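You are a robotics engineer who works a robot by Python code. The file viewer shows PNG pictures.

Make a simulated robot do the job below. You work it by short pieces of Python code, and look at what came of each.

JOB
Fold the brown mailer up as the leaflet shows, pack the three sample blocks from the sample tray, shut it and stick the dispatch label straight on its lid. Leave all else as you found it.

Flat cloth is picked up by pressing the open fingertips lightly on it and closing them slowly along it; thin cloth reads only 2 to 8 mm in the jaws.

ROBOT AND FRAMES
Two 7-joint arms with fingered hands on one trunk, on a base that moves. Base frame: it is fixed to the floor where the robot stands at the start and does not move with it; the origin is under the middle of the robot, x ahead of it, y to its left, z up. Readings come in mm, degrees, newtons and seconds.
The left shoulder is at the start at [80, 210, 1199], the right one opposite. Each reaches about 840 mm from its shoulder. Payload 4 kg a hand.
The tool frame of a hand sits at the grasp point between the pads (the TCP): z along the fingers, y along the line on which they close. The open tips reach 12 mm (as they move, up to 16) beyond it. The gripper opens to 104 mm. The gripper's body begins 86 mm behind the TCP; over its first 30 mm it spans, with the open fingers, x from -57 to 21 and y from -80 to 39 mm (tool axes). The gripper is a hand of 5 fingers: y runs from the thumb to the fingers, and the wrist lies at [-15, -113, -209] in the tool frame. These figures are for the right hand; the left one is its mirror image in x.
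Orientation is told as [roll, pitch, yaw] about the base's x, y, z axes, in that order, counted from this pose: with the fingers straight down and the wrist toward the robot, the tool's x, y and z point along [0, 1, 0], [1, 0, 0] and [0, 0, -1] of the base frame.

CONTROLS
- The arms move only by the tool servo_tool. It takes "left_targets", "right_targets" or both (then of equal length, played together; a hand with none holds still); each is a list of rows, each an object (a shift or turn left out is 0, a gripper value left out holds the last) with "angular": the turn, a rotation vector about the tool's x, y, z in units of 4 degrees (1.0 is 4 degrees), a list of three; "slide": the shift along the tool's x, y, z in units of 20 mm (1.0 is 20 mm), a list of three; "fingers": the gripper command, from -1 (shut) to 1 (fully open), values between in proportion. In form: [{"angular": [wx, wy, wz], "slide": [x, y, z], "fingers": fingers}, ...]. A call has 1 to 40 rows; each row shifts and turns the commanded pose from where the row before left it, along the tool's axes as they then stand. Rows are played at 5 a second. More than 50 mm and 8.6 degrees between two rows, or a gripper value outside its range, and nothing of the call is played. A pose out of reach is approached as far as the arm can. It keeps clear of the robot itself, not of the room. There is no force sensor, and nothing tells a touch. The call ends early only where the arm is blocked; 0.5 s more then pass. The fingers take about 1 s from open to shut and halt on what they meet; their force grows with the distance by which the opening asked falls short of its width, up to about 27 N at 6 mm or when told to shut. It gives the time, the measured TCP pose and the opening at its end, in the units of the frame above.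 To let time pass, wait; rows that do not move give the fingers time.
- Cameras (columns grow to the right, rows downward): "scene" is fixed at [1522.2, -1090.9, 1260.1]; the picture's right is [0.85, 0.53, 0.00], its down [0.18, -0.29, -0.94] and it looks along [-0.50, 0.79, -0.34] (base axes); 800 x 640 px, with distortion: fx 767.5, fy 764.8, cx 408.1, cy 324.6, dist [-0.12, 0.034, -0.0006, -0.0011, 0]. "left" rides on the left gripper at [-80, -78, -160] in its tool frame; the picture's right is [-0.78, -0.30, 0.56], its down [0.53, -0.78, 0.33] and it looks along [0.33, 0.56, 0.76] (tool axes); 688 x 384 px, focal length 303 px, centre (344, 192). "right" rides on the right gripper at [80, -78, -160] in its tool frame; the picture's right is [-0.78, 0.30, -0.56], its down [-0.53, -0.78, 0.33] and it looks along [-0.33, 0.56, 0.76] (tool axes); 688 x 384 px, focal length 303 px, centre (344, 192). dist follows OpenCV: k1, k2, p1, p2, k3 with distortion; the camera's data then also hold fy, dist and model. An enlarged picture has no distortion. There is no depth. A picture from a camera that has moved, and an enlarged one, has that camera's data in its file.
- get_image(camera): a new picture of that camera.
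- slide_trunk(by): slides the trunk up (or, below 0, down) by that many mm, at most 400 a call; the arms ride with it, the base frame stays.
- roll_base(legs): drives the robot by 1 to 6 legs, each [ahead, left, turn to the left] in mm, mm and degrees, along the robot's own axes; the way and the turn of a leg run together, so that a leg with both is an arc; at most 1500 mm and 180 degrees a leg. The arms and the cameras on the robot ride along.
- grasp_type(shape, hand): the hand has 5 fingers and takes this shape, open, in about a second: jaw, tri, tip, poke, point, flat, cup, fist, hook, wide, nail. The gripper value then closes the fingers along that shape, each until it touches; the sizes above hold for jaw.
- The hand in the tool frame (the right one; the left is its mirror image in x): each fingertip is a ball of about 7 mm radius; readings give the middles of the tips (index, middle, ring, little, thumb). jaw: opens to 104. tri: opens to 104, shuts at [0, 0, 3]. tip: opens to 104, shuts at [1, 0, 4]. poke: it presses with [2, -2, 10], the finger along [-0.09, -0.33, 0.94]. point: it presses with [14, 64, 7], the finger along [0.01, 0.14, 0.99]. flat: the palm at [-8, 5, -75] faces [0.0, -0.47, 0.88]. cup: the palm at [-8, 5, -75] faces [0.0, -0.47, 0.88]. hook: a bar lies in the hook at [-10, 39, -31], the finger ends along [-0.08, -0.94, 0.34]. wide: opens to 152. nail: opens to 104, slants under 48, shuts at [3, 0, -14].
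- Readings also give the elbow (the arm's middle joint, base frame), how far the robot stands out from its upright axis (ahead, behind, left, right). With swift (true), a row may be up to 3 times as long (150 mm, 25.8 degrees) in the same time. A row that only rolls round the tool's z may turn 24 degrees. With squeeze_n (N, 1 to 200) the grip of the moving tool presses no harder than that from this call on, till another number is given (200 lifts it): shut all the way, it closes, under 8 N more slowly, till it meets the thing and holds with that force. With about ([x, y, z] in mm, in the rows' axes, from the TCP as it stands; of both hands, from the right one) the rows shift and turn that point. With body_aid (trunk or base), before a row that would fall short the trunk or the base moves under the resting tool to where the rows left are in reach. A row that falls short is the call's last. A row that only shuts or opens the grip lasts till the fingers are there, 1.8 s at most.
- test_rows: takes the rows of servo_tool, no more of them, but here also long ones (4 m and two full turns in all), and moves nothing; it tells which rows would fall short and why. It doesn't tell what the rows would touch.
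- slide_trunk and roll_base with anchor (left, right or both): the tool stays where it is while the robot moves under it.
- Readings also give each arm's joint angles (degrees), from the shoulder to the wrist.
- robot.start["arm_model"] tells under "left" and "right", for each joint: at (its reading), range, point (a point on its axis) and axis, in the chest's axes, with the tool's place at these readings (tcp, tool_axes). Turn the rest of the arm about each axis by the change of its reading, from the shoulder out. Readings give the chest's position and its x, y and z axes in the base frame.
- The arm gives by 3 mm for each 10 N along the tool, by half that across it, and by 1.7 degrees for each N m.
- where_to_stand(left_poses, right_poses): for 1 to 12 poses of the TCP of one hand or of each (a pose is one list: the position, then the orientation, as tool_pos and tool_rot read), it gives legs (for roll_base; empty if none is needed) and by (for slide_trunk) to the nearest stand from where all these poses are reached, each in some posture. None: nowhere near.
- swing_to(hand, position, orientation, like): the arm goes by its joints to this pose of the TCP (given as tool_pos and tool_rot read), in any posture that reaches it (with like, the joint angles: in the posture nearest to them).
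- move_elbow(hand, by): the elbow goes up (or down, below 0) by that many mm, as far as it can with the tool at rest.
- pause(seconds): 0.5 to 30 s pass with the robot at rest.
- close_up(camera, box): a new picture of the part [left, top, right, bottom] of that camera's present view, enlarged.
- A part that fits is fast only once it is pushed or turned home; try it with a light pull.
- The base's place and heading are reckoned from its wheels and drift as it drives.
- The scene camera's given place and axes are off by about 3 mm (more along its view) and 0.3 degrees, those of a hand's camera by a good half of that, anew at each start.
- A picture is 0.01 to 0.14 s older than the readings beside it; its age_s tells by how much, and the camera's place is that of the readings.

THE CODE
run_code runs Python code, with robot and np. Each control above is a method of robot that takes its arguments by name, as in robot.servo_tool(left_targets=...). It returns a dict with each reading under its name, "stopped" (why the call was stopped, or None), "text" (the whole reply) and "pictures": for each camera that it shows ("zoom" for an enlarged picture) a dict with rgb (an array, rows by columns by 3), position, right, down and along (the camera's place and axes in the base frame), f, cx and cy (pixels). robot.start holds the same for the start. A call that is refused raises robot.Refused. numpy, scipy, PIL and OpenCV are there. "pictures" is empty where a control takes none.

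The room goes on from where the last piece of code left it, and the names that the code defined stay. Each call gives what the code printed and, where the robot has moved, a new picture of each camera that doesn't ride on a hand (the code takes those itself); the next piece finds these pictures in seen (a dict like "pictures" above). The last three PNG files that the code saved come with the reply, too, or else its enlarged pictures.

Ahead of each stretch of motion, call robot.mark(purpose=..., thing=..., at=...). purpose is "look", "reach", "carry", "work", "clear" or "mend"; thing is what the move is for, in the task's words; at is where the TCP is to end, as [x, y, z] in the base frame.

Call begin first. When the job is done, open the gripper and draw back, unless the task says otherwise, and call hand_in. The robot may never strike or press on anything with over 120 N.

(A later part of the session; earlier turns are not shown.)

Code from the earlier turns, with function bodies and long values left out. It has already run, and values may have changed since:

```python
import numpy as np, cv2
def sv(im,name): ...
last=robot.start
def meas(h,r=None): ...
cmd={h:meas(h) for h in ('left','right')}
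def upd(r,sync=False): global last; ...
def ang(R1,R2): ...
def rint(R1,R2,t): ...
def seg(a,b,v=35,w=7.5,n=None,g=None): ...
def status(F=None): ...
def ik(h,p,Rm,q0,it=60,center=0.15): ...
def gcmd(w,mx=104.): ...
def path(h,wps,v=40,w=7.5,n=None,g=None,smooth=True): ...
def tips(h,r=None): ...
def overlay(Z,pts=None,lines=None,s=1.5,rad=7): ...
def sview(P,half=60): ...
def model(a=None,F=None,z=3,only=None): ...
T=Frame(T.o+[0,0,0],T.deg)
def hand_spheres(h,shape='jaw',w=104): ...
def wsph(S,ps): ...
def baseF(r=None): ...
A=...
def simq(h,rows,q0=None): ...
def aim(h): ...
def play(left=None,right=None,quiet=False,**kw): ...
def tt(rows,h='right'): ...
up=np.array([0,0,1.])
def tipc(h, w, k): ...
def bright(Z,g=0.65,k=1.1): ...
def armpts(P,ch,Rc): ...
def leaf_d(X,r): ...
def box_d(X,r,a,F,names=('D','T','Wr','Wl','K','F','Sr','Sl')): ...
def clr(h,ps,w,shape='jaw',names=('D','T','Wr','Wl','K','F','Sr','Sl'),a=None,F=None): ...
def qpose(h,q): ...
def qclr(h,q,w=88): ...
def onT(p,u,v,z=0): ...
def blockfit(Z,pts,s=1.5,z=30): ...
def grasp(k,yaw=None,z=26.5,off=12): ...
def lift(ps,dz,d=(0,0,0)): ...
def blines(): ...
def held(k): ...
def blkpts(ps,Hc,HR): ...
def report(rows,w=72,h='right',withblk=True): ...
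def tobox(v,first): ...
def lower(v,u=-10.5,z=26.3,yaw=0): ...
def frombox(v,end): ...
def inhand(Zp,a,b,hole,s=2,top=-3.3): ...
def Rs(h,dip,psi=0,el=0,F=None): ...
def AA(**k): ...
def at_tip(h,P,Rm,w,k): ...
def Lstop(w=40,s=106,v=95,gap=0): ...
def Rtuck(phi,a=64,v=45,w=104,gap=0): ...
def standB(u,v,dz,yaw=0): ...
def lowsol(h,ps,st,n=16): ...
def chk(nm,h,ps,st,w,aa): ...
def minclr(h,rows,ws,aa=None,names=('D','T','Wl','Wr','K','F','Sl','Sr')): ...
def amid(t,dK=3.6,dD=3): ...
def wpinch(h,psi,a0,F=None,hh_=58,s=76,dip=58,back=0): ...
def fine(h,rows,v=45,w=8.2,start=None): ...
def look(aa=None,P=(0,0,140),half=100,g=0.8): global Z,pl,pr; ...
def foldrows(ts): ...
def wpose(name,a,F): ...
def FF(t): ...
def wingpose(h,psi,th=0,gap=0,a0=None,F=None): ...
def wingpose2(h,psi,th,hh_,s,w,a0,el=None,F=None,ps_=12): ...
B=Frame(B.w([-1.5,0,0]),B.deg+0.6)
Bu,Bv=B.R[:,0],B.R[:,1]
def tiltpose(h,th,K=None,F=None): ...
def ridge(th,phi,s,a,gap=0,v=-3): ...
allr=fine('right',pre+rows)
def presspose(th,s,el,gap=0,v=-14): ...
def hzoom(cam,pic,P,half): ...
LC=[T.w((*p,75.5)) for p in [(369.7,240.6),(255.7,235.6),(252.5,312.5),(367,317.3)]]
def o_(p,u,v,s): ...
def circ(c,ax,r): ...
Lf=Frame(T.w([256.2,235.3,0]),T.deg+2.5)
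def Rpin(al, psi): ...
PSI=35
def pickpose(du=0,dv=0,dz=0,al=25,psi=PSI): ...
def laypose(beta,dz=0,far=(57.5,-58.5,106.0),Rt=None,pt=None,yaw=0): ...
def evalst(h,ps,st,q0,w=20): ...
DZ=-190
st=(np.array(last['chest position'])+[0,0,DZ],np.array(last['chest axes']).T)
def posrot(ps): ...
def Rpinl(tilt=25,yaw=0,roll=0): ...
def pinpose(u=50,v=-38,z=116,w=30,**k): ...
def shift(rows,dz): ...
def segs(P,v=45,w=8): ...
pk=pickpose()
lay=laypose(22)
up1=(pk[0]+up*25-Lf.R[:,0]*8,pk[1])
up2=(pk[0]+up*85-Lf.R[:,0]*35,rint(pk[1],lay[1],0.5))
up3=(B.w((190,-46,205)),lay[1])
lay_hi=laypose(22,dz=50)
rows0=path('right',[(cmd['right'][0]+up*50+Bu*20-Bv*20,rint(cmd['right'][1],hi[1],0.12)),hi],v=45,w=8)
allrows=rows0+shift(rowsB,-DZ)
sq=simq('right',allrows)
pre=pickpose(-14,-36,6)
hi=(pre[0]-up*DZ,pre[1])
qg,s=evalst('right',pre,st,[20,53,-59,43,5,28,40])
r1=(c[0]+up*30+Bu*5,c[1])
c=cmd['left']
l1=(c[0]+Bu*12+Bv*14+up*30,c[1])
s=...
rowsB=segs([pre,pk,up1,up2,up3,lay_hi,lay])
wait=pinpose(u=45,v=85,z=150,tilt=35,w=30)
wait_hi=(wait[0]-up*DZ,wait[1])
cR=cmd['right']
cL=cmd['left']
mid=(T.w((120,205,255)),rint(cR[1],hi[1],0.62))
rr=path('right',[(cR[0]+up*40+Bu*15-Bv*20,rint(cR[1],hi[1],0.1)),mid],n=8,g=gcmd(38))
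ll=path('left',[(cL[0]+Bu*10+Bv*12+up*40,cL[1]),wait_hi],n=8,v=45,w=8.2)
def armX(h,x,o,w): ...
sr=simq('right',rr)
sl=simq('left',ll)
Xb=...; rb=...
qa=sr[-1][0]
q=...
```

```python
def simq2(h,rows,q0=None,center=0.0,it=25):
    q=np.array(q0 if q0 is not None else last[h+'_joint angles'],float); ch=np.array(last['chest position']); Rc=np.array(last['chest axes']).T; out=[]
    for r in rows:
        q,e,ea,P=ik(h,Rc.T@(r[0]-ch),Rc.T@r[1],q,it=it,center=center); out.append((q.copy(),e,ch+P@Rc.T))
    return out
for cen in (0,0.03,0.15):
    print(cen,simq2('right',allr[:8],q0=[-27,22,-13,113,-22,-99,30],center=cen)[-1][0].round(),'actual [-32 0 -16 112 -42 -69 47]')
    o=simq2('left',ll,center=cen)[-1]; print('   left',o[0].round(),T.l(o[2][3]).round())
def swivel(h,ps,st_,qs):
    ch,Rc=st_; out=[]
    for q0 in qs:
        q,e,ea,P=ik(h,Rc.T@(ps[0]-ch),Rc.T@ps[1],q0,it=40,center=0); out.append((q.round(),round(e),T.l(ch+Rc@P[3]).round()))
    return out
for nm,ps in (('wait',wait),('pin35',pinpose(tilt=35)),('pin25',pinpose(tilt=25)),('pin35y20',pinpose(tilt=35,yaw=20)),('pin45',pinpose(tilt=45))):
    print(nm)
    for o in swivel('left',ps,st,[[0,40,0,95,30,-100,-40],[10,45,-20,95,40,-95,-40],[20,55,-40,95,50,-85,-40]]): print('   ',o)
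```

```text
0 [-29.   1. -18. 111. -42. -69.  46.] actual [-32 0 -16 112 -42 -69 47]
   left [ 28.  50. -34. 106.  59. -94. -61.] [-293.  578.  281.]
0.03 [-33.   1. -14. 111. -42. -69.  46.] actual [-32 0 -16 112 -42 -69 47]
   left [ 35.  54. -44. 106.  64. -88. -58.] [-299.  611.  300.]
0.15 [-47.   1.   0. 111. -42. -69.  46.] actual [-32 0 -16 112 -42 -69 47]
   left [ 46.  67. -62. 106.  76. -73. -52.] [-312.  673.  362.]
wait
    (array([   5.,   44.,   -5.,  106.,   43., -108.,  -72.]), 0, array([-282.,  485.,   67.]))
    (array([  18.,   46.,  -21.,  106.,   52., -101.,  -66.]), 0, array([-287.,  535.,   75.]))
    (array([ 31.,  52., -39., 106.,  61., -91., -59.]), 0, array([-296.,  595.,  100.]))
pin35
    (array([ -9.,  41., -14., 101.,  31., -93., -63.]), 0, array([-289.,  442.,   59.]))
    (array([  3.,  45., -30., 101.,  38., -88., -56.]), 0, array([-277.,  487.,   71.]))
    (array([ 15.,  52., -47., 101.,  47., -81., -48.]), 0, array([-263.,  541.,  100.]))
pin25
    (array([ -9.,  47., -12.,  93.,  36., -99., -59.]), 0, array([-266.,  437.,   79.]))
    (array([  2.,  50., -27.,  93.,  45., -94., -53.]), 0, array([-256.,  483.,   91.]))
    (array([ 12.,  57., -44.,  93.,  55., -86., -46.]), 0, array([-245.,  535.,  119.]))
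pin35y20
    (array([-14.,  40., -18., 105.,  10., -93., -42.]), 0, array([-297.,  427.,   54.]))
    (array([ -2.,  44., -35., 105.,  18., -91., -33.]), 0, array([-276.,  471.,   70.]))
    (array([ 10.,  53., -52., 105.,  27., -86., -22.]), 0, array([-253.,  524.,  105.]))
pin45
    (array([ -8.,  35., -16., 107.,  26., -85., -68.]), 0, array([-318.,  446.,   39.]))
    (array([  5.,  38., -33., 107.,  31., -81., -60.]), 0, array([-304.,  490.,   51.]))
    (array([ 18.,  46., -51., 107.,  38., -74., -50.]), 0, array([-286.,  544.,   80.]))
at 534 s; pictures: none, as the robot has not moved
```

```python
PK=dict(tilt=38,yaw=15,roll=6,w=46)
Rw=Rpinl(38,15,6); print((B.R.T@Rw).round(2))
pp=pinpose(u=50,v=-25,z=116,**PK)
for k in (0,1,4): print(k,B.l(pp[0]+pp[1]@tipc('left',46,k)).round(1))
wait=pinpose(u=45,v=50,z=145,**PK); wait_hi=(wait[0]-up*DZ,wait[1])
NR=10
mid=(T.w((120,185,255)),rint(cR[1],hi[1],0.62))
rr=path('right',[(cR[0]+up*35+Bu*10-Bv*30,rint(cR[1],hi[1],0.1)),mid],n=NR,g=gcmd(38))
ll=path('left',[(cL[0]+Bu*10+Bv*12+up*40,cL[1]),wait_hi],n=NR,v=45,w=8.2)
ll=[(x[0],x[1],gcmd(46) if i>2 else None) for i,x in enumerate(ll)]
print(max(ang(a[1],b[1]) for a,b in zip([cL]+ll,ll)),max(np.linalg.norm(a[0]-b[0]) for a,b in zip([cL]+ll,ll)))
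sr=simq2('right',rr,center=0.03); sl=simq2('left',ll,center=0.03)
for a,b,oa,ob in zip(rr,ll,sr,sl):
    Xa,ra=armX('right',a,oa,45); Xb,rb=armX('left',b,ob,62)
    d=(np.linalg.norm(Xa[:,None]-Xb[None],axis=2)-ra[:,None]-rb[None]).min()
    print(oa[0].round(),ob[0].round(),'Lelb',T.l(ob[2][3]).round(),'arms %d'%d,'box R %d L %d'%(box_d(Xa,ra,A,B),box_d(Xb,rb,A,B)))
qa=sr[-1][0]
for t in np.linspace(0,1,6):
    q=qa+(qg-qa)*t; ps,Ap=qpose('right',q); X,r_=wsph(hand_spheres('right','jaw',40),ps); Xa=np.vstack([X,Ap[:,:3]]); ra=np.r_[r_,Ap[:,3]]
    print(q.round(),qclr('right',q,40),'left %d'%(np.linalg.norm(Xa[:,None]-Xb[None],axis=2)-ra[:,None]-rb[None]).min())
print(clr('left',wait,46),clr('left',pp,46))
Xb,rb=wsph(hand_spheres('left','jaw',46),pp); Xa,ra=wsph(hand_spheres('right','jaw',20),lay); print('hands at lay',(np.linalg.norm(Xa[:,None]-Xb[None],axis=2)-ra[:,None]-rb[None]).min())
```

```text
[[ 0.8  0.3  0.6]
 [ 0.1 -1.   0.2]
 [ 0.6 -0.1 -0.8]]
0 [ 50. -25. 116.]
1 [ 63.8 -22.4 125.6]
4 [ 38.7  34.3 126.4]
8.500878727503459 44.593800860047565
[-27.   8. -12. 116. -21. -89.  31.] [ 26.  33. -27.  71.  60. -81. -28.] Lelb [-348.  534.  225.] arms 143 box R 55 L 24
[-24.   7. -10. 119. -18. -85.  26.] [ 26.  34. -30.  78.  57. -83. -28.] Lelb [-347.  538.  228.] arms 132 box R 67 L 41
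[-21.   8.  -7. 117. -15. -78.  21.] [ 27.  35. -33.  84.  54. -84. -28.] Lelb [-342.  543.  231.] arms 111 box R 77 L 61
[-19.   9.  -5. 115. -10. -72.  16.] [ 27.  37. -36.  89.  52. -85. -28.] Lelb [-336.  549.  237.] arms 97 box R 82 L 83
[-16.  10.  -3. 113.  -5. -66.  11.] [ 27.  40. -39.  94.  50. -87. -29.] Lelb [-328.  557.  245.] arms 92 box R 87 L 107
[-13.  12.  -2. 109.   0. -60.   5.] [ 28.  43. -42.  99.  48. -88. -30.] Lelb [-317.  565.  255.] arms 91 box R 92 L 131
[-10.  15.  -1. 105.   7. -55.  -1.] [ 28.  46. -45. 103.  47. -89. -30.] Lelb [-306.  573.  268.] arms 95 box R 98 L 155
[ -7.  17.   0. 101.  14. -50.  -8.] [ 28.  50. -48. 106.  46. -89. -31.] Lelb [-293.  583.  284.] arms 86 box R 111 L 178
[ -5.  21.   0.  95.  22. -45. -16.] [ 28.  55. -51. 109.  45. -90. -32.] Lelb [-280.  592.  303.] arms 86 box R 129 L 200
[ -1.  24.  -0.  89.  31. -41. -25.] [ 28.  60. -54. 112.  45. -90. -33.] Lelb [-268.  600.  324.] arms 90 box R 150 L 222
[ -1.  24.  -0.  89.  31. -41. -25.] (array([120., 185., 255.]), 414, 152, 202) left 90
[  2.  30. -12.  78.  26. -26. -11.] (array([169., 208., 267.]), 423, 146, 207) left 57
[  6.  37. -23.  67.  20. -11.   2.] (array([207., 224., 279.]), 403, 142, 199) left 53
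[ 10.  43. -34.  56.  14.   3.  16.] (array([233., 233., 288.]), 382, 141, 214) left 67
[ 14.  50. -46.  45.   9.  18.  29.] (array([248., 231., 287.]), 362, 132, 222) left 100
[ 17.  56. -57.  34.   3.  32.  43.] (array([250., 211., 274.]), 342, 146, 208) left 149
{'D': 34, 'T': 101, 'Wr': 133, 'Wl': 45, 'K': 39, 'F': 101, 'Sr': 141, 'Sl': 42} {'D': 4, 'T': 84, 'Wr': 57, 'Wl': 57, 'K': 12, 'F': 83, 'Sr': 63, 'Sl': 66}
hands at lay 11.916924671357862
at 534 s; pictures: none, as the robot has not moved
```

```python
ch,Rc=st
for q0 in ([5,47,-20,112,28,-100,-45],[10,50,-30,112,30,-97,-45]):
    qL,e,ea,P=ik('left',Rc.T@(wait[0]-ch),Rc.T@wait[1],q0,it=40,center=0); print(qL.round(),e,T.l(ch+Rc@P[3]).round())
l1=(cL[0]+Bu*10+Bv*10+up*45,cL[1])
qa=simq2('left',[l1],center=0.03)[0][0]
psr,Apr=qpose('right',qg); X,r_=wsph(hand_spheres('right','jaw',40),psr); Xa=np.vstack([X,Apr[:,:3]]); ra=np.r_[r_,Apr[:,3]]
for t in np.linspace(0,1,7):
    q=qa+(qL-qa)*t; ps,Ap=qpose('left',q); X,r_=wsph(hand_spheres('left','jaw',62),ps); Xb=np.vstack([X,Ap[:,:3]]); rb=np.r_[r_,Ap[:,3]]
    print(q.round(),qclr('left',q,62),'right %d'%(np.linalg.norm(Xa[:,None]-Xb[None],axis=2)-ra[:,None]-rb[None]).min(),'vmax %d'%(T.l(Xb)[:,1]+rb).max())
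ps,Ap=qpose('left',qL); Q=T.l(Ap[:,:3])+[0,0,DZ]
print('after slide: table',(np.where(Q[:,0]>-201,Q[:,2],np.hypot(Q[:,0]+201,np.maximum(Q[:,2],0)))-Ap[:,3]).min(),'box',box_d(T.w(Q),Ap[:,3],A,B))
```

```text
[   6.   45.  -25.  112.   27. -104.  -51.] 1.556721137788958e-13 [-278.  496.   72.]
[  12.   48.  -32.  112.   31. -101.  -47.] 8.987733679556355e-14 [-275.  520.   81.]
[ 25.  33. -27.  71.  60. -82. -27.] (array([-18., 382., 133.]), 739, 25, 114) right 201 vmax 598
[ 23.  36. -28.  78.  55. -85. -30.] (array([-16., 375., 164.]), 726, 50, 151) right 174 vmax 589
[ 21.  38. -29.  84.  50. -88. -34.] (array([-15., 369., 197.]), 714, 81, 184) right 150 vmax 588
[ 19.  40. -30.  91.  45. -91. -37.] (array([-16., 364., 232.]), 699, 115, 220) right 133 vmax 586
[ 16.  43. -30.  98.  41. -95. -40.] (array([-20., 359., 268.]), 687, 151, 257) right 128 vmax 583
[ 14.  45. -31. 105.  36. -98. -44.] (array([-26., 353., 306.]), 678, 186, 292) right 135 vmax 579
[  12.   48.  -32.  112.   31. -101.  -47.] (array([-37., 349., 344.]), 673, 202, 310) right 149 vmax 574
after slide: table 54.47318091308455 box 109.98269824699037
at 534 s; pictures: none, as the robot has not moved
```

```python
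rr=path('right',[(cR[0]+up*35+Bu*10-Bv*30,rint(cR[1],hi[1],0.1)),mid],n=8,g=gcmd(38))
ll=[(cL[0]+(Bu*10+Bv*10)*min(1,(i+1)/2)+up*[6,18,32,45,55,60,60,60][i],cL[1],gcmd(46) if i>=4 else None) for i in range(8)]
print(max(ang(a[1],b[1]) for a,b in zip([cR]+rr,rr)),max(np.linalg.norm(a[0]-b[0]) for a,b in zip([cR]+rr,rr)))
robot.mark(purpose='reach',thing='dispatch label on its dispenser',at=[float(x) for x in pk[0]])
r=play(left=ll,right=rr)
qa=np.array(last['right_joint angles'],float)
ok=True
pl_,Apl=qpose('left',last['left_joint angles']); Xl,rl=wsph(hand_spheres('left','jaw',62),pl_); Xb=np.vstack([Xl,Apl[:,:3]]); rb=np.r_[rl,Apl[:,3]]
for t in np.linspace(0,1,6):
    q=qa+(qg-qa)*t; ps,Ap=qpose('right',q); X,r_=wsph(hand_spheres('right','jaw',40),ps); Xa=np.vstack([X,Ap[:,:3]]); ra=np.r_[r_,Ap[:,3]]
    dl=(np.linalg.norm(Xa[:,None]-Xb[None],axis=2)-ra[:,None]-rb[None]).min(); qc=qclr('right',q,40); print(q.round(),qc,round(dl)); ok&=dl>30 and qc[2]>60
if ok:
    v_=posrot(hi); r=robot.swing_to(hand='right',position=v_[:3],orientation=v_[3:],like=[float(x) for x in qg]); upd(r); cmd['right']=hi; print(r['stopped'])
    v_=posrot(wait_hi); r=robot.swing_to(hand='left',position=v_[:3],orientation=v_[3:],like=[float(x) for x in qL]); upd(r); cmd['left']=wait_hi; print(r['stopped'])
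status(T); print(T.l(np.array(last['chest position'])))
```

```text
5.795251555747337 37.93152819344335
left tcp [ 61.7 110.3 148.4] err [-0.1 -0.4  0.8] aerr 0.5 w 46.4 jaw q [ 25.  33. -26.  74.  59. -84. -25.] elb [-253.  284.  227.]
right tcp [182.6 -96.9 252.9] err [-1.3 -0.3 -2.1] aerr 0.1 w 37.8 jaw q [ -1.  23.  -1.  90.  32. -41. -25.] elb [-288. -202.  201.]
[ -1.  23.  -1.  90.  32. -41. -25.] (array([116., 185., 254.]), 413, 149, 224) 195
[  3.  30. -12.  79.  26. -26. -11.] (array([166., 208., 265.]), 422, 145, 205) 182
[  6.  36. -23.  68.  20. -11.   2.] (array([205., 225., 277.]), 402, 140, 197) 157
[ 10.  43. -35.  57.  14.   3.  16.] (array([233., 234., 285.]), 381, 139, 212) 148
[ 14.  49. -46.  45.   9.  18.  29.] (array([248., 232., 285.]), 360, 131, 220) 159
[ 17.  56. -57.  34.   3.  32.  43.] (array([253., 211., 273.]), 340, 146, 207) 195
None
stopped (left hand): the arm was blocked; the commanded pose is now the measured one
left tcp [  9.4 367.5 303.9] err [ 46.4  18.8 -40.3] aerr 32.4 w 46.2 jaw q [ 33.  58. -51.  93.  58. -78. -24.] elb [-287.  609.  311.]
right tcp [245.  202.4 275.8] err [-5.4 -9.   1.5] aerr 0.6 w 37.8 jaw q [ 17.  56. -59.  33.   6.  32.  41.] elb [-209.  -40.  310.]
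[-546.   227.9  486.4]
at 540 s; pictures: scene
```

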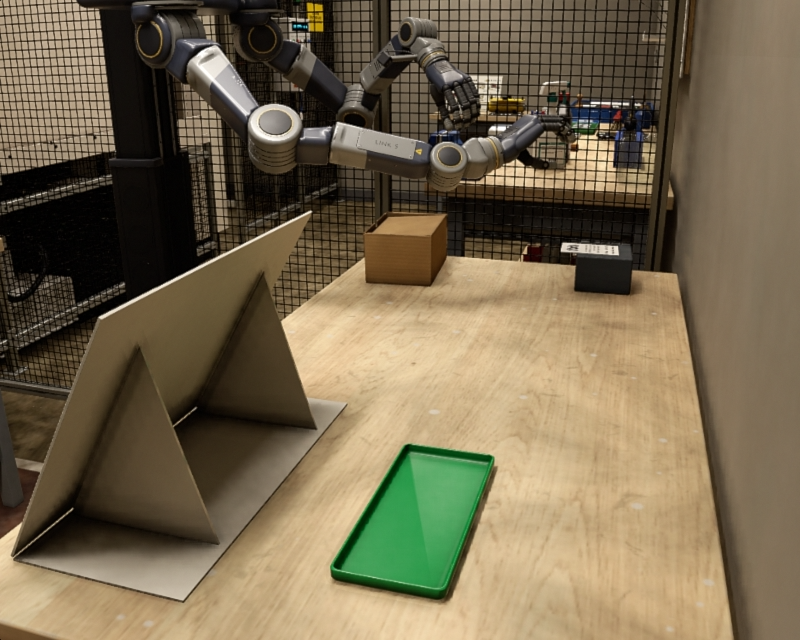

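```python
print(r['text'][:2500])
cmd['left']=meas('left')
print(T.l(baseF().o),baseF().deg-T.deg)
El=np.array(last['left_elbow'])
Z=sview(El,200); sv(overlay(bright(Z,0.7,1),pts=[El],rad=50),'b.png')
pl=robot.get_image(camera='left')['pictures']['left']; pr=robot.get_image(camera='right')['pictures']['right']
ML=model(only=['F','K','D'])
sv(np.vstack([overlay(bright(pl,0.8,1),lines=ML+[LC],s=1.5),overlay(bright(pr,0.8,1),lines=ML+[LC],s=1.5)]),'a.png')
```

```text
time: 539.8
left_tool_pos: [703.1, 384.6, 1101.9]
left_tool_rot: [13.0, -7.0, -36.7]
left_grip_width: 46.2
left_shape: jaw
left_fingertips: [[-6.0, 31.1, 3.6], [10.8, 29.8, 3.5], [26.3, 31.2, -0.6], [43.3, 33.1, -12.3], [-0.6, -31.7, 2.4]]
left_joint angles: [33.1, 57.5, -51.4, 93.1, 57.8, -78.4, -23.8]
left_elbow: [348.0, 527.2, 1108.6]
right_tool_pos: [977.2, 297.2, 1073.8]
right_tool_rot: [0.5, -65.3, 53.9]
right_grip_width: 37.8
right_shape: jaw
right_fingertips: [[6.0, 26.6, 3.7], [-11.3, 25.0, 3.9], [-26.1, 25.2, 0.9], [-42.4, 28.0, -11.5], [-0.1, -27.6, 2.5]]
right_joint angles: [17.3, 56.5, -59.2, 33.4, 6.0, 32.5, 41.2]
right_elbow: [615.7, -69.3, 1108.4]
trunk travel left (down, up): [-658.0, 182.0]
robot x, y, heading: [218.8, 94.6, 21.4]
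stands out: [813.0, 271.0, 426.0, 376.0]
chest position: [214.5, 85.9, 1284.4]
chest axes: [[0.9309, 0.3652, 0.0079], [-0.3653, 0.9309, 0.0058], [-0.0052, -0.0083, 1.0]]
stopped (left hand): the arm was blocked; the commanded pose is now the measured one
[-539.3  234.9 -798. ] 4.074069282721197
at 540 s; pictures: b.png, a.png
```

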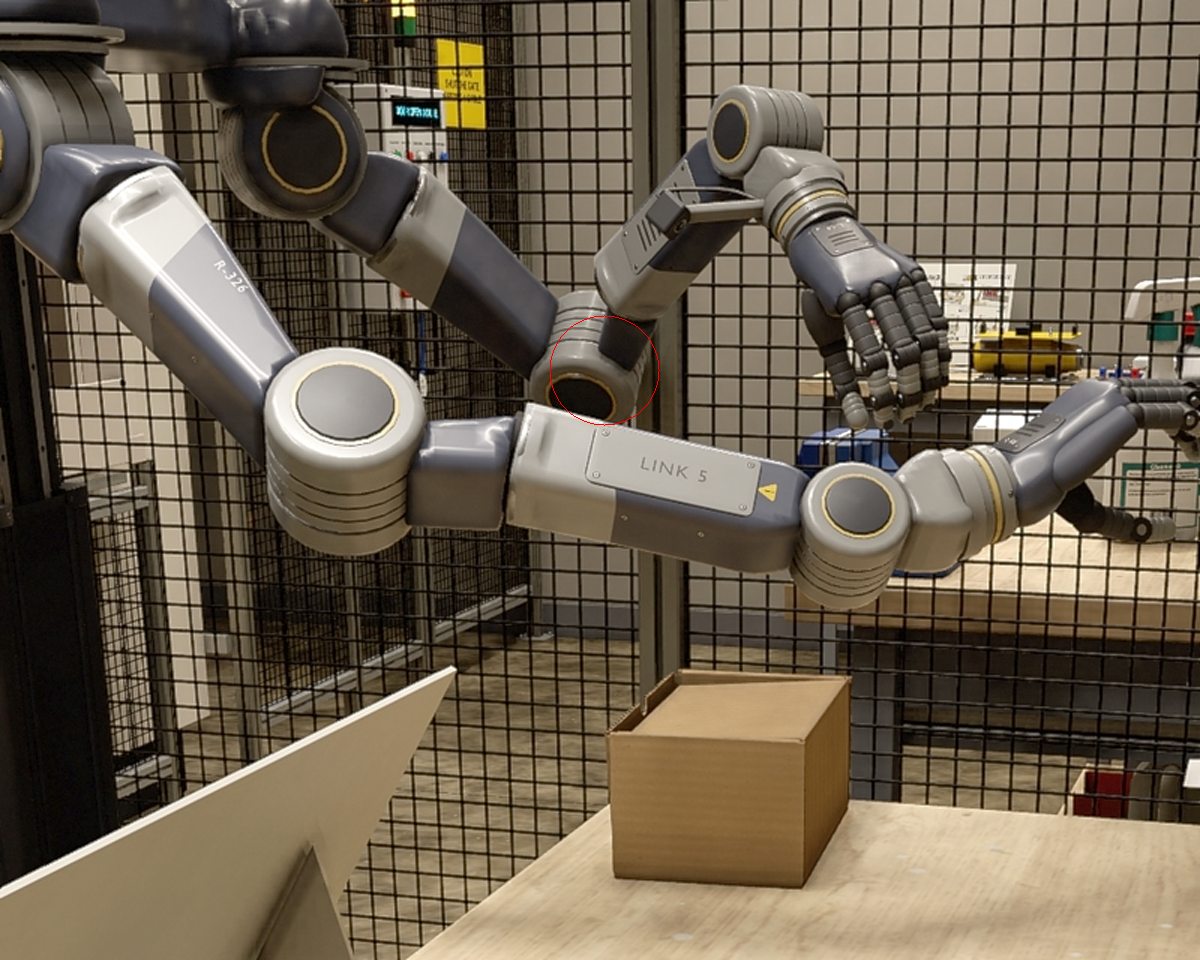

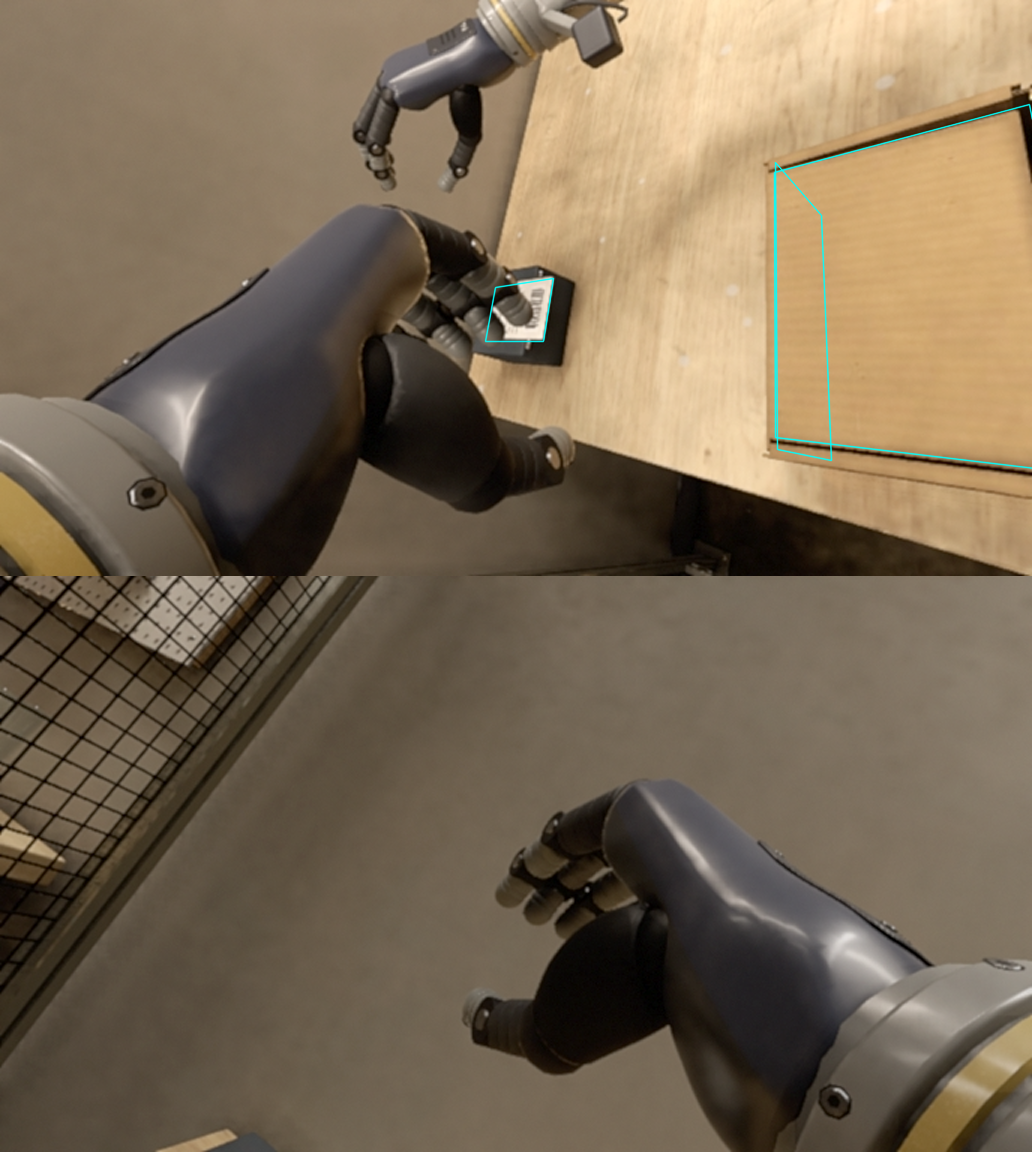

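```python
stn=(np.array(last['chest position']),np.array(last['chest axes']).T)
for o in swivel('left',cmd['left'],stn,[[25,52,-40,93,50,-85,-30],[15,48,-25,93,40,-92,-35],[5,45,-10,93,30,-98,-40]]): print(o)
robot.mark(purpose='mend',thing='left elbow off the fence post',at=[float(x) for x in cmd['left'][0]])
r=robot.move_elbow(hand='left',by=-42); upd(r); print(r['stopped'])
status(T); print(T.l(np.array(last['chest position'])),last['chest axes'],T.l(baseF().o),baseF().deg-T.deg)
```

```text
(array([ 26.,  52., -39.,  92.,  51., -85., -29.]), 0, array([-292.,  567.,  293.]))
(array([ 15.,  47., -24.,  92.,  42., -91., -35.]), 0, array([-290.,  521.,  272.]))
(array([  5.,  45.,  -9.,  92.,  34., -96., -42.]), 0, array([-288.,  477.,  263.]))
stopped (left hand): the arm was blocked; the commanded pose is now the measured one
left tcp [ 17.4 377.  298.1] err [ 8.   9.5 -5.8] aerr 0.7 w 46.2 jaw q [ 32.  55. -48.  95.  56. -81. -25.] elb [-285.  600.  302.]
right tcp [252.1 211.5 273.4] err [ 1.6  0.1 -0.9] aerr 0.5 w 37.8 jaw q [ 19.  56. -59.  36.   6.  31.  41.] elb [-209.  -44.  309.]
[-530.8  238.7  485.9] [[0.9311, 0.3647, -0.0036], [-0.3647, 0.9311, -0.0017], [0.0028, 0.0029, 1.0]] [-537.   239.8 -798. ] 4.474069282721199
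at 541 s; pictures: scene
```

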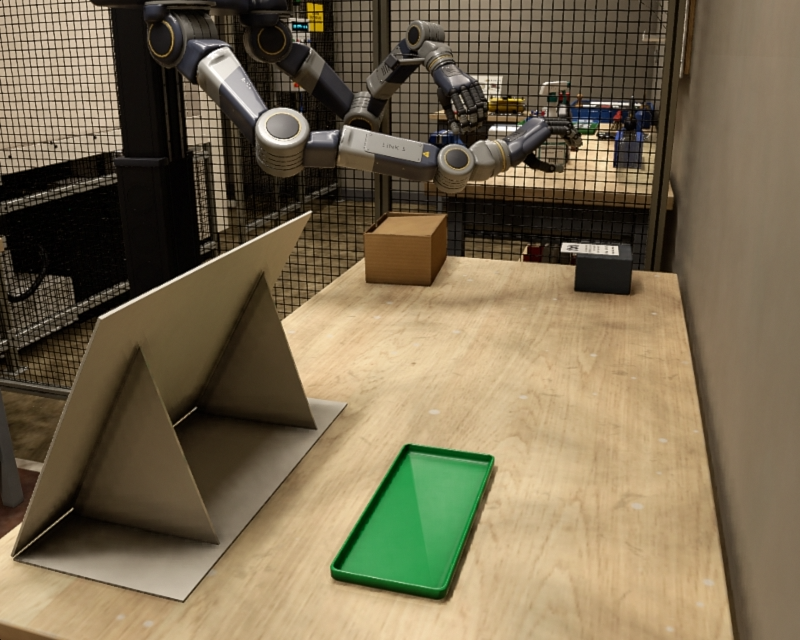

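```python
cmd['left']=meas('left')
r=robot.move_elbow(hand='left',by=-38); upd(r); print(r['stopped'])
status(T); print(T.l(np.array(last['chest position'])),last['chest axes'],T.l(baseF().o),baseF().deg-T.deg)
```

```text
None
left tcp [ 16.1 372.6 299. ] err [-1.3 -4.4  0.9] aerr 0.3 w 46.2 jaw q [ 19.  47. -28.  95.  44. -91. -33.] elb [-282.  540.  271.]
right tcp [252.4 207.5 273.2] err [ 1.9 -4.  -1.1] aerr 0.5 w 37.8 jaw q [ 19.  56. -60.  36.   6.  31.  41.] elb [-211.  -48.  309.]
[-531.7  236.   486.1] [[0.9311, 0.3647, -0.0033], [-0.3647, 0.9311, -0.0001], [0.003, 0.0013, 1.0]] [-537.   239.9 -798. ] 4.474069282721199
at 542 s; pictures: scene
```

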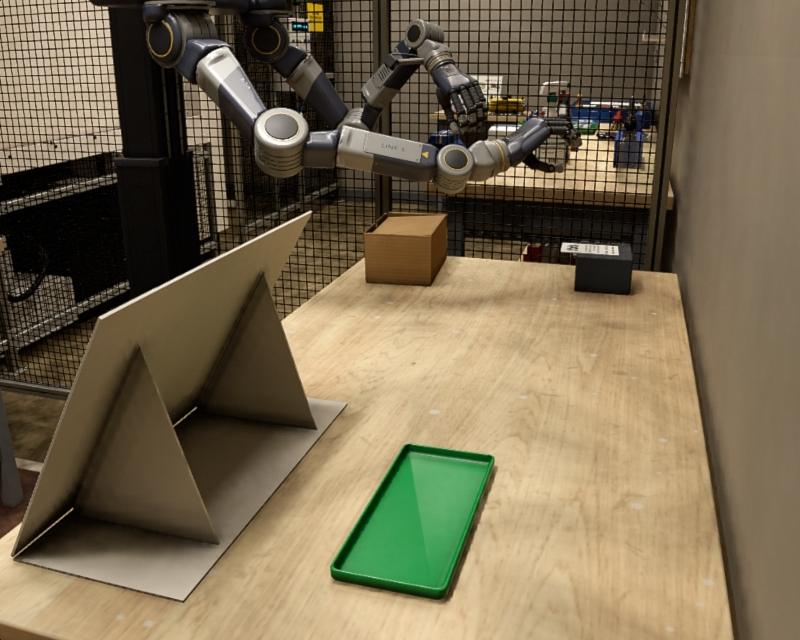

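```python
rr_,P=aim('left'); print('aim-meas left',(P-tips('left')).mean(0).round(1)); rr_,P=aim('right'); print('aim-meas right',(P-tips('right')).mean(0).round(1))
for h in ('left','right'):
    p_,R_=meas(h); ps=(p_+up*DZ,R_); print(h,B.l(ps[0]).round(),clr(h,ps,46))
    _,Ap=qpose(h,last[h+'_joint angles']); Q=T.l(Ap[:,:3])+[0,0,DZ]
    print('  table',(np.where(Q[:,0]>-201,Q[:,2],np.hypot(Q[:,0]+201,np.maximum(Q[:,2],0)))-Ap[:,3]).min().round(),'box',box_d(T.w(Q),Ap[:,3],A,B).round())
pl=robot.get_image(camera='left')['pictures']['left']
ML=model(only=['K','D','Pl','Pr'],z=0)
LC=[T.w((*p,76.5)) for p in [(370.5,240.4),(256.2,235.3),(253,312),(367.3,317.2)]]
sv(overlay(bright(pl,0.8,1),lines=ML+[LC],s=2),'a.png')
Z=sview(meas('right')[0],60); sv(overlay(bright(Z,0.7,1),pts=tips('right')),'b.png')
```

```text
aim-meas left [-0.6  1.2 -0.7]
aim-meas right [-0.9  0.4  1. ]
left [ 95.  99. 109.] {'D': 22, 'T': 127, 'Wr': 156, 'Wl': 23, 'K': 15, 'F': 120, 'Sr': 165, 'Sl': 11}
  table 58.0 box 105.0
right [318. -85.  83.] {'D': 34, 'T': 154, 'Wr': 32, 'Wl': 196, 'K': 25, 'F': 159, 'Sr': 23, 'Sl': 206}
  table 25.0 box 83.0
at 542 s; pictures: scene, a.png, b.png
```

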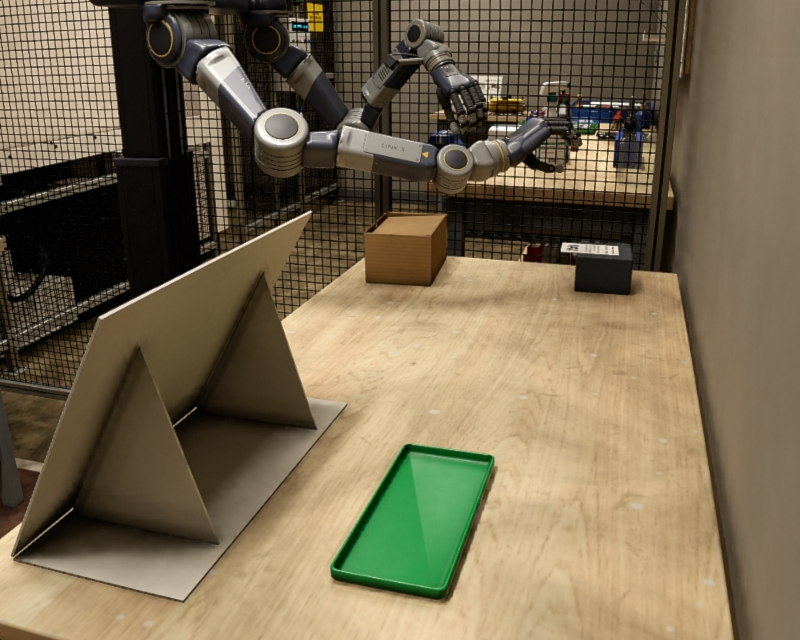

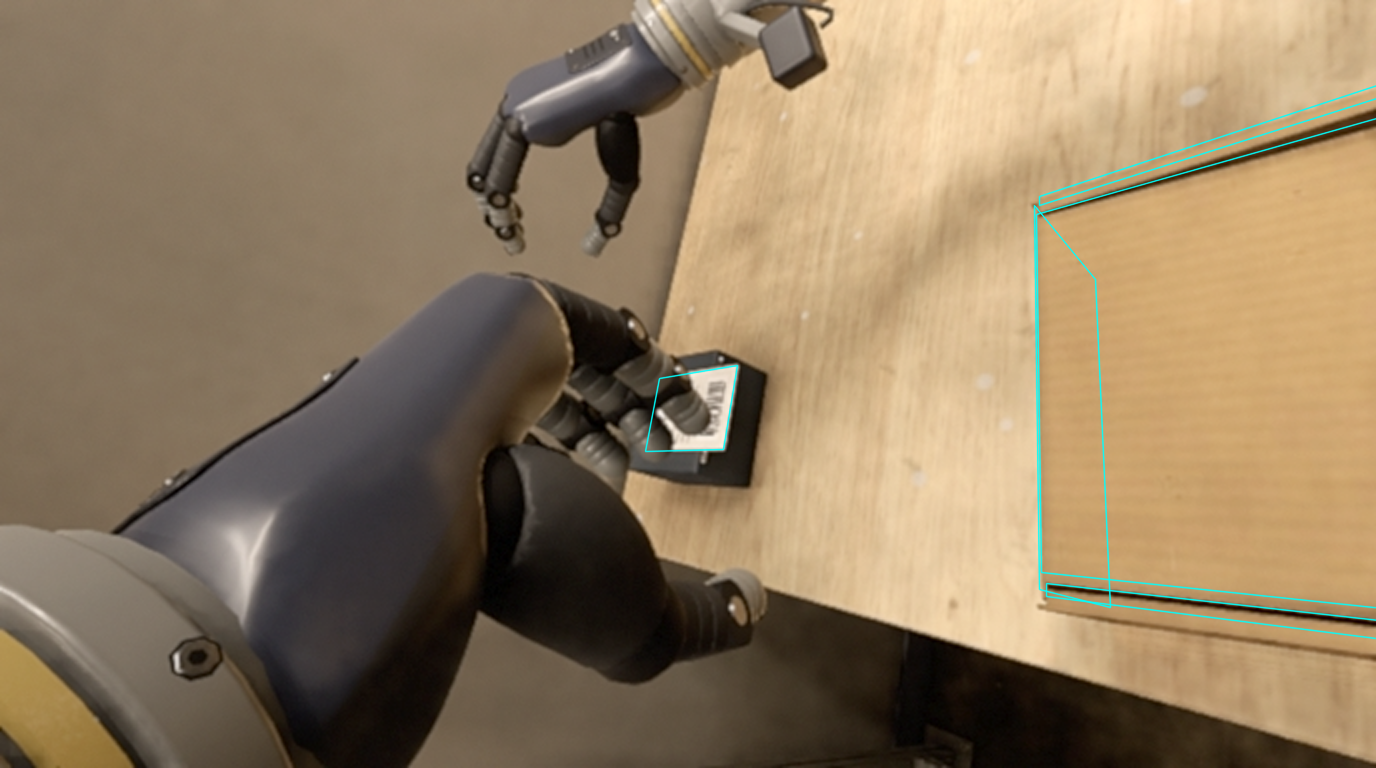

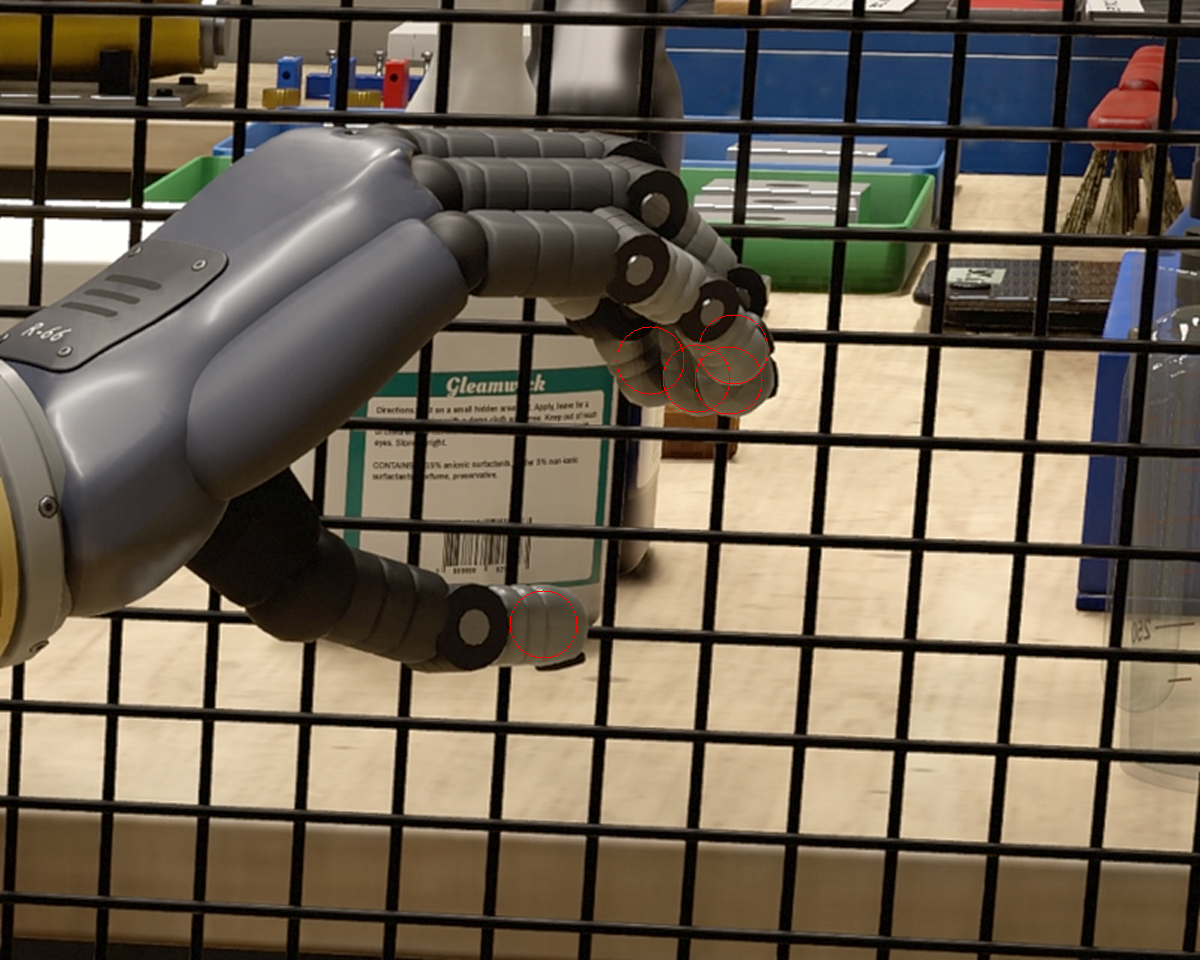

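```python
robot.mark(purpose='reach',thing='dispatch label on its dispenser',at=[float(x) for x in pk[0]])
r=robot.slide_trunk(by=-180); upd(r,sync=True); print(r['stopped'])
for h in ('left','right'):
    rr_,P=aim(h); d=(P-tips(h)).mean(0); print(h,'aim-meas',d.round(1)); cmd[h]=(cmd[h][0]+d,cmd[h][1])
status(T)
pl=robot.get_image(camera='left')['pictures']['left']; pr=robot.get_image(camera='right')['pictures']['right']
sv(np.vstack([overlay(bright(pl,0.8,1),lines=ML+[LC],s=1.5),overlay(bright(pr,0.8,1),lines=[LC],s=1.5)]),'a.png')
Z=sview(T.w((270,240,70)),65); sv(overlay(bright(Z,0.7,1),pts=tips('right'),lines=[LC]),'b.png')
```

```text
None
left aim-meas [-0.   0.9 -1. ]
right aim-meas [ 0.3  0.2 -0.6]
left tcp [ 15.7 373.1 119.2] err [-0.2 -0.8  1. ] aerr 0.0 w 46.2 jaw q [ 18.  47. -28.  95.  44. -91. -33.] elb [-280.  539.   91.]
right tcp [251.3 208.   94.8] err [-0.4 -0.1  0.6] aerr 0.0 w 37.8 jaw q [ 19.  56. -59.  37.   6.  31.  41.] elb [-213.  -46.  128.]
at 545 s; pictures: scene, a.png, b.png
```

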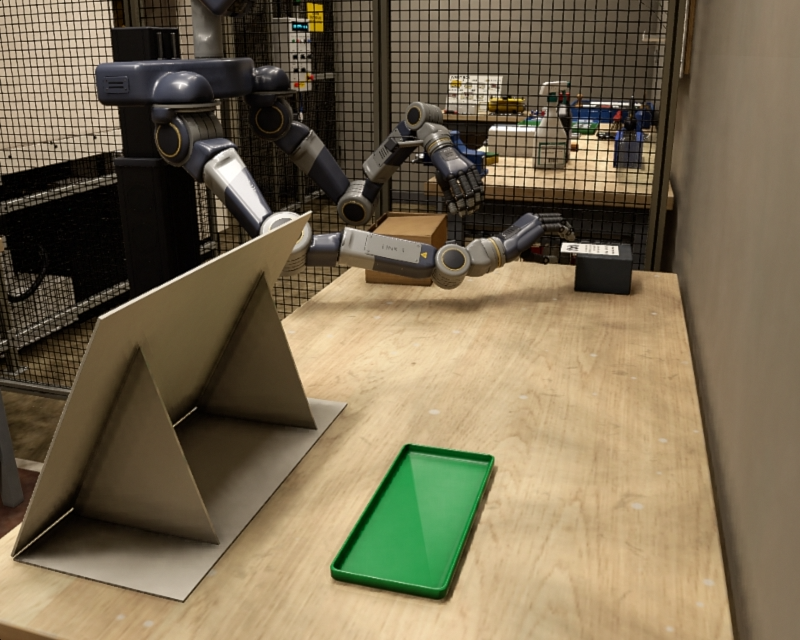

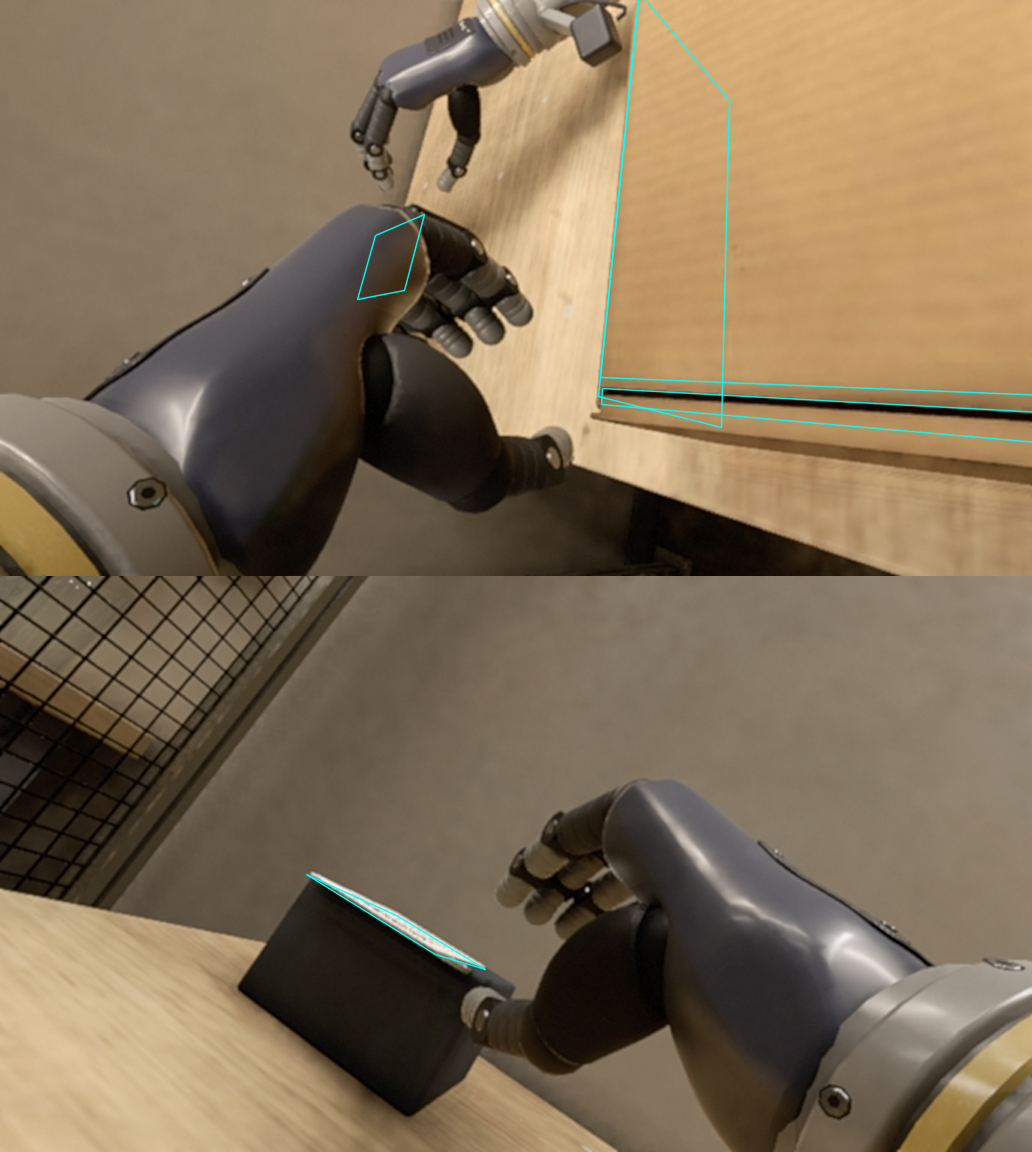

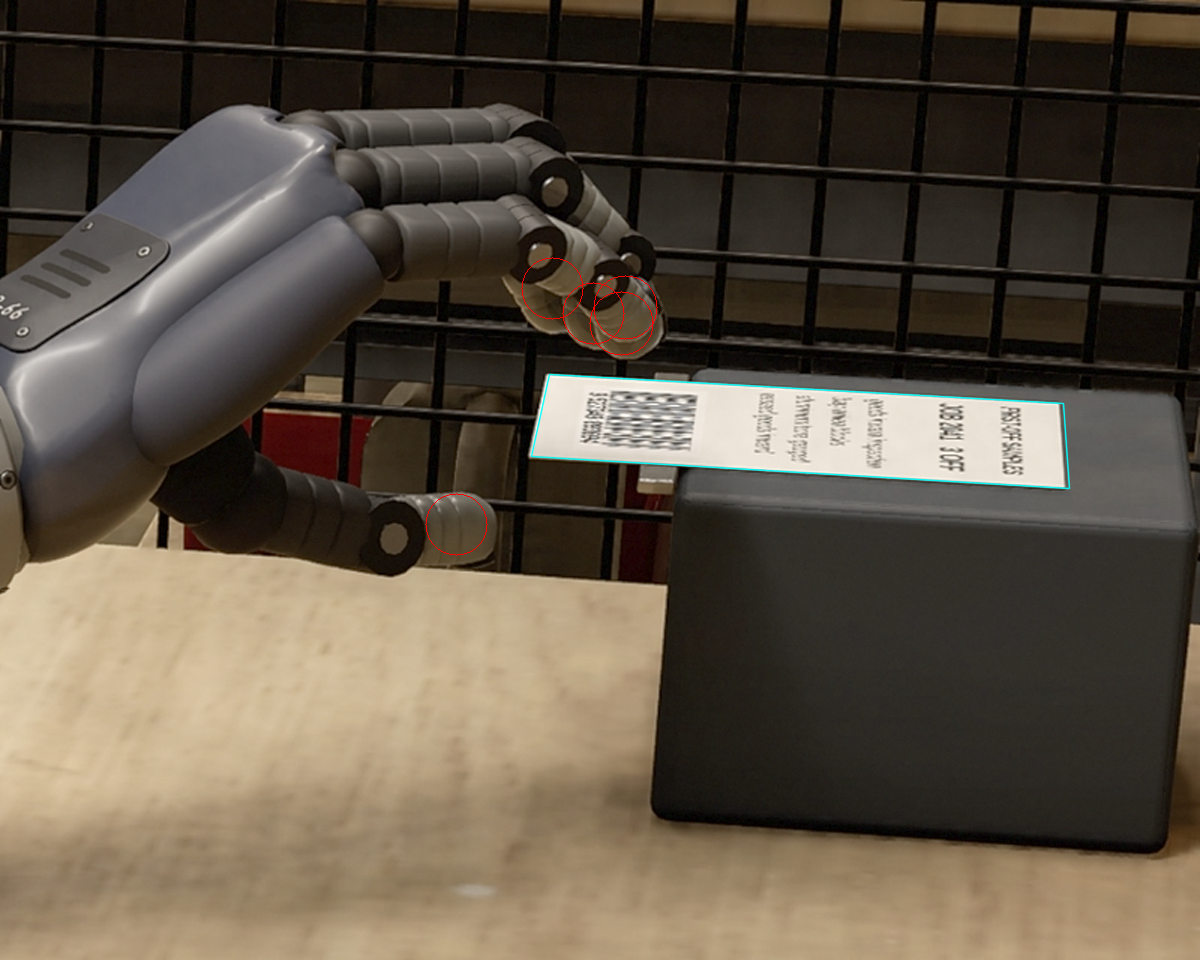

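```python
PIN=np.array([12.,15,0]); pk=pickpose(dz=-0.3)
Rlab_t=Rpin(0,PSI).T; plab_t=np.array([0,-0.5,3.3])-Rlab_t@PIN
rows=[(*pickpose(-11,-29,6),gcmd(34)),(*pickpose(-6,-15,1),None),(*pickpose(-2,-4,0),gcmd(24)),(*pk,None)]
print([T.l(x[0]).round() for x in rows],tt(rows),minclr('right',rows,30))
r=play(right=rows)
print(Lf.l(tips('right')).round(1))
pr=robot.get_image(camera='right')['pictures']['right']
Zr=hzoom('right',pr,meas('right')[0],45)
sv(overlay(bright(Zr,0.7,1),lines=[LC],pts=tips('right'),s=1.6),'a.png')
Z=sview(T.w((262,250,70)),50); sv(overlay(bright(Z,0.7,1),pts=tips('right')),'b.png')
```

```text
[array([256., 220.,  84.]), array([260., 234.,  79.]), array([264., 245.,  78.]), array([265., 249.,  78.])] every row is in reach Sr26 K32 K37 K39
left tcp [ 95.4  99.8 118.1] err [ 0.4 -0.1 -0.1] aerr 0.1 w 46.2 jaw q [ 19.  47. -28.  95.  44. -91. -33.] elb [-193.  286.   90.]
right tcp [335.1 -44.6  78.2] err [ 1.2 -0.5  0.2] aerr 0.2 w 23.1 jaw q [  8.  59. -55.  22.   8.  37.  37.] elb [-143. -253.  141.]
[[ 16.7  24.8  93.6]
 [ 26.2  10.1  92.8]
 [ 34.2  -4.6  95.4]
 [ 34.4 -22.2 102.8]
 [  6.5   9.7  61.5]]
at 546 s; pictures: scene, a.png, b.png
```

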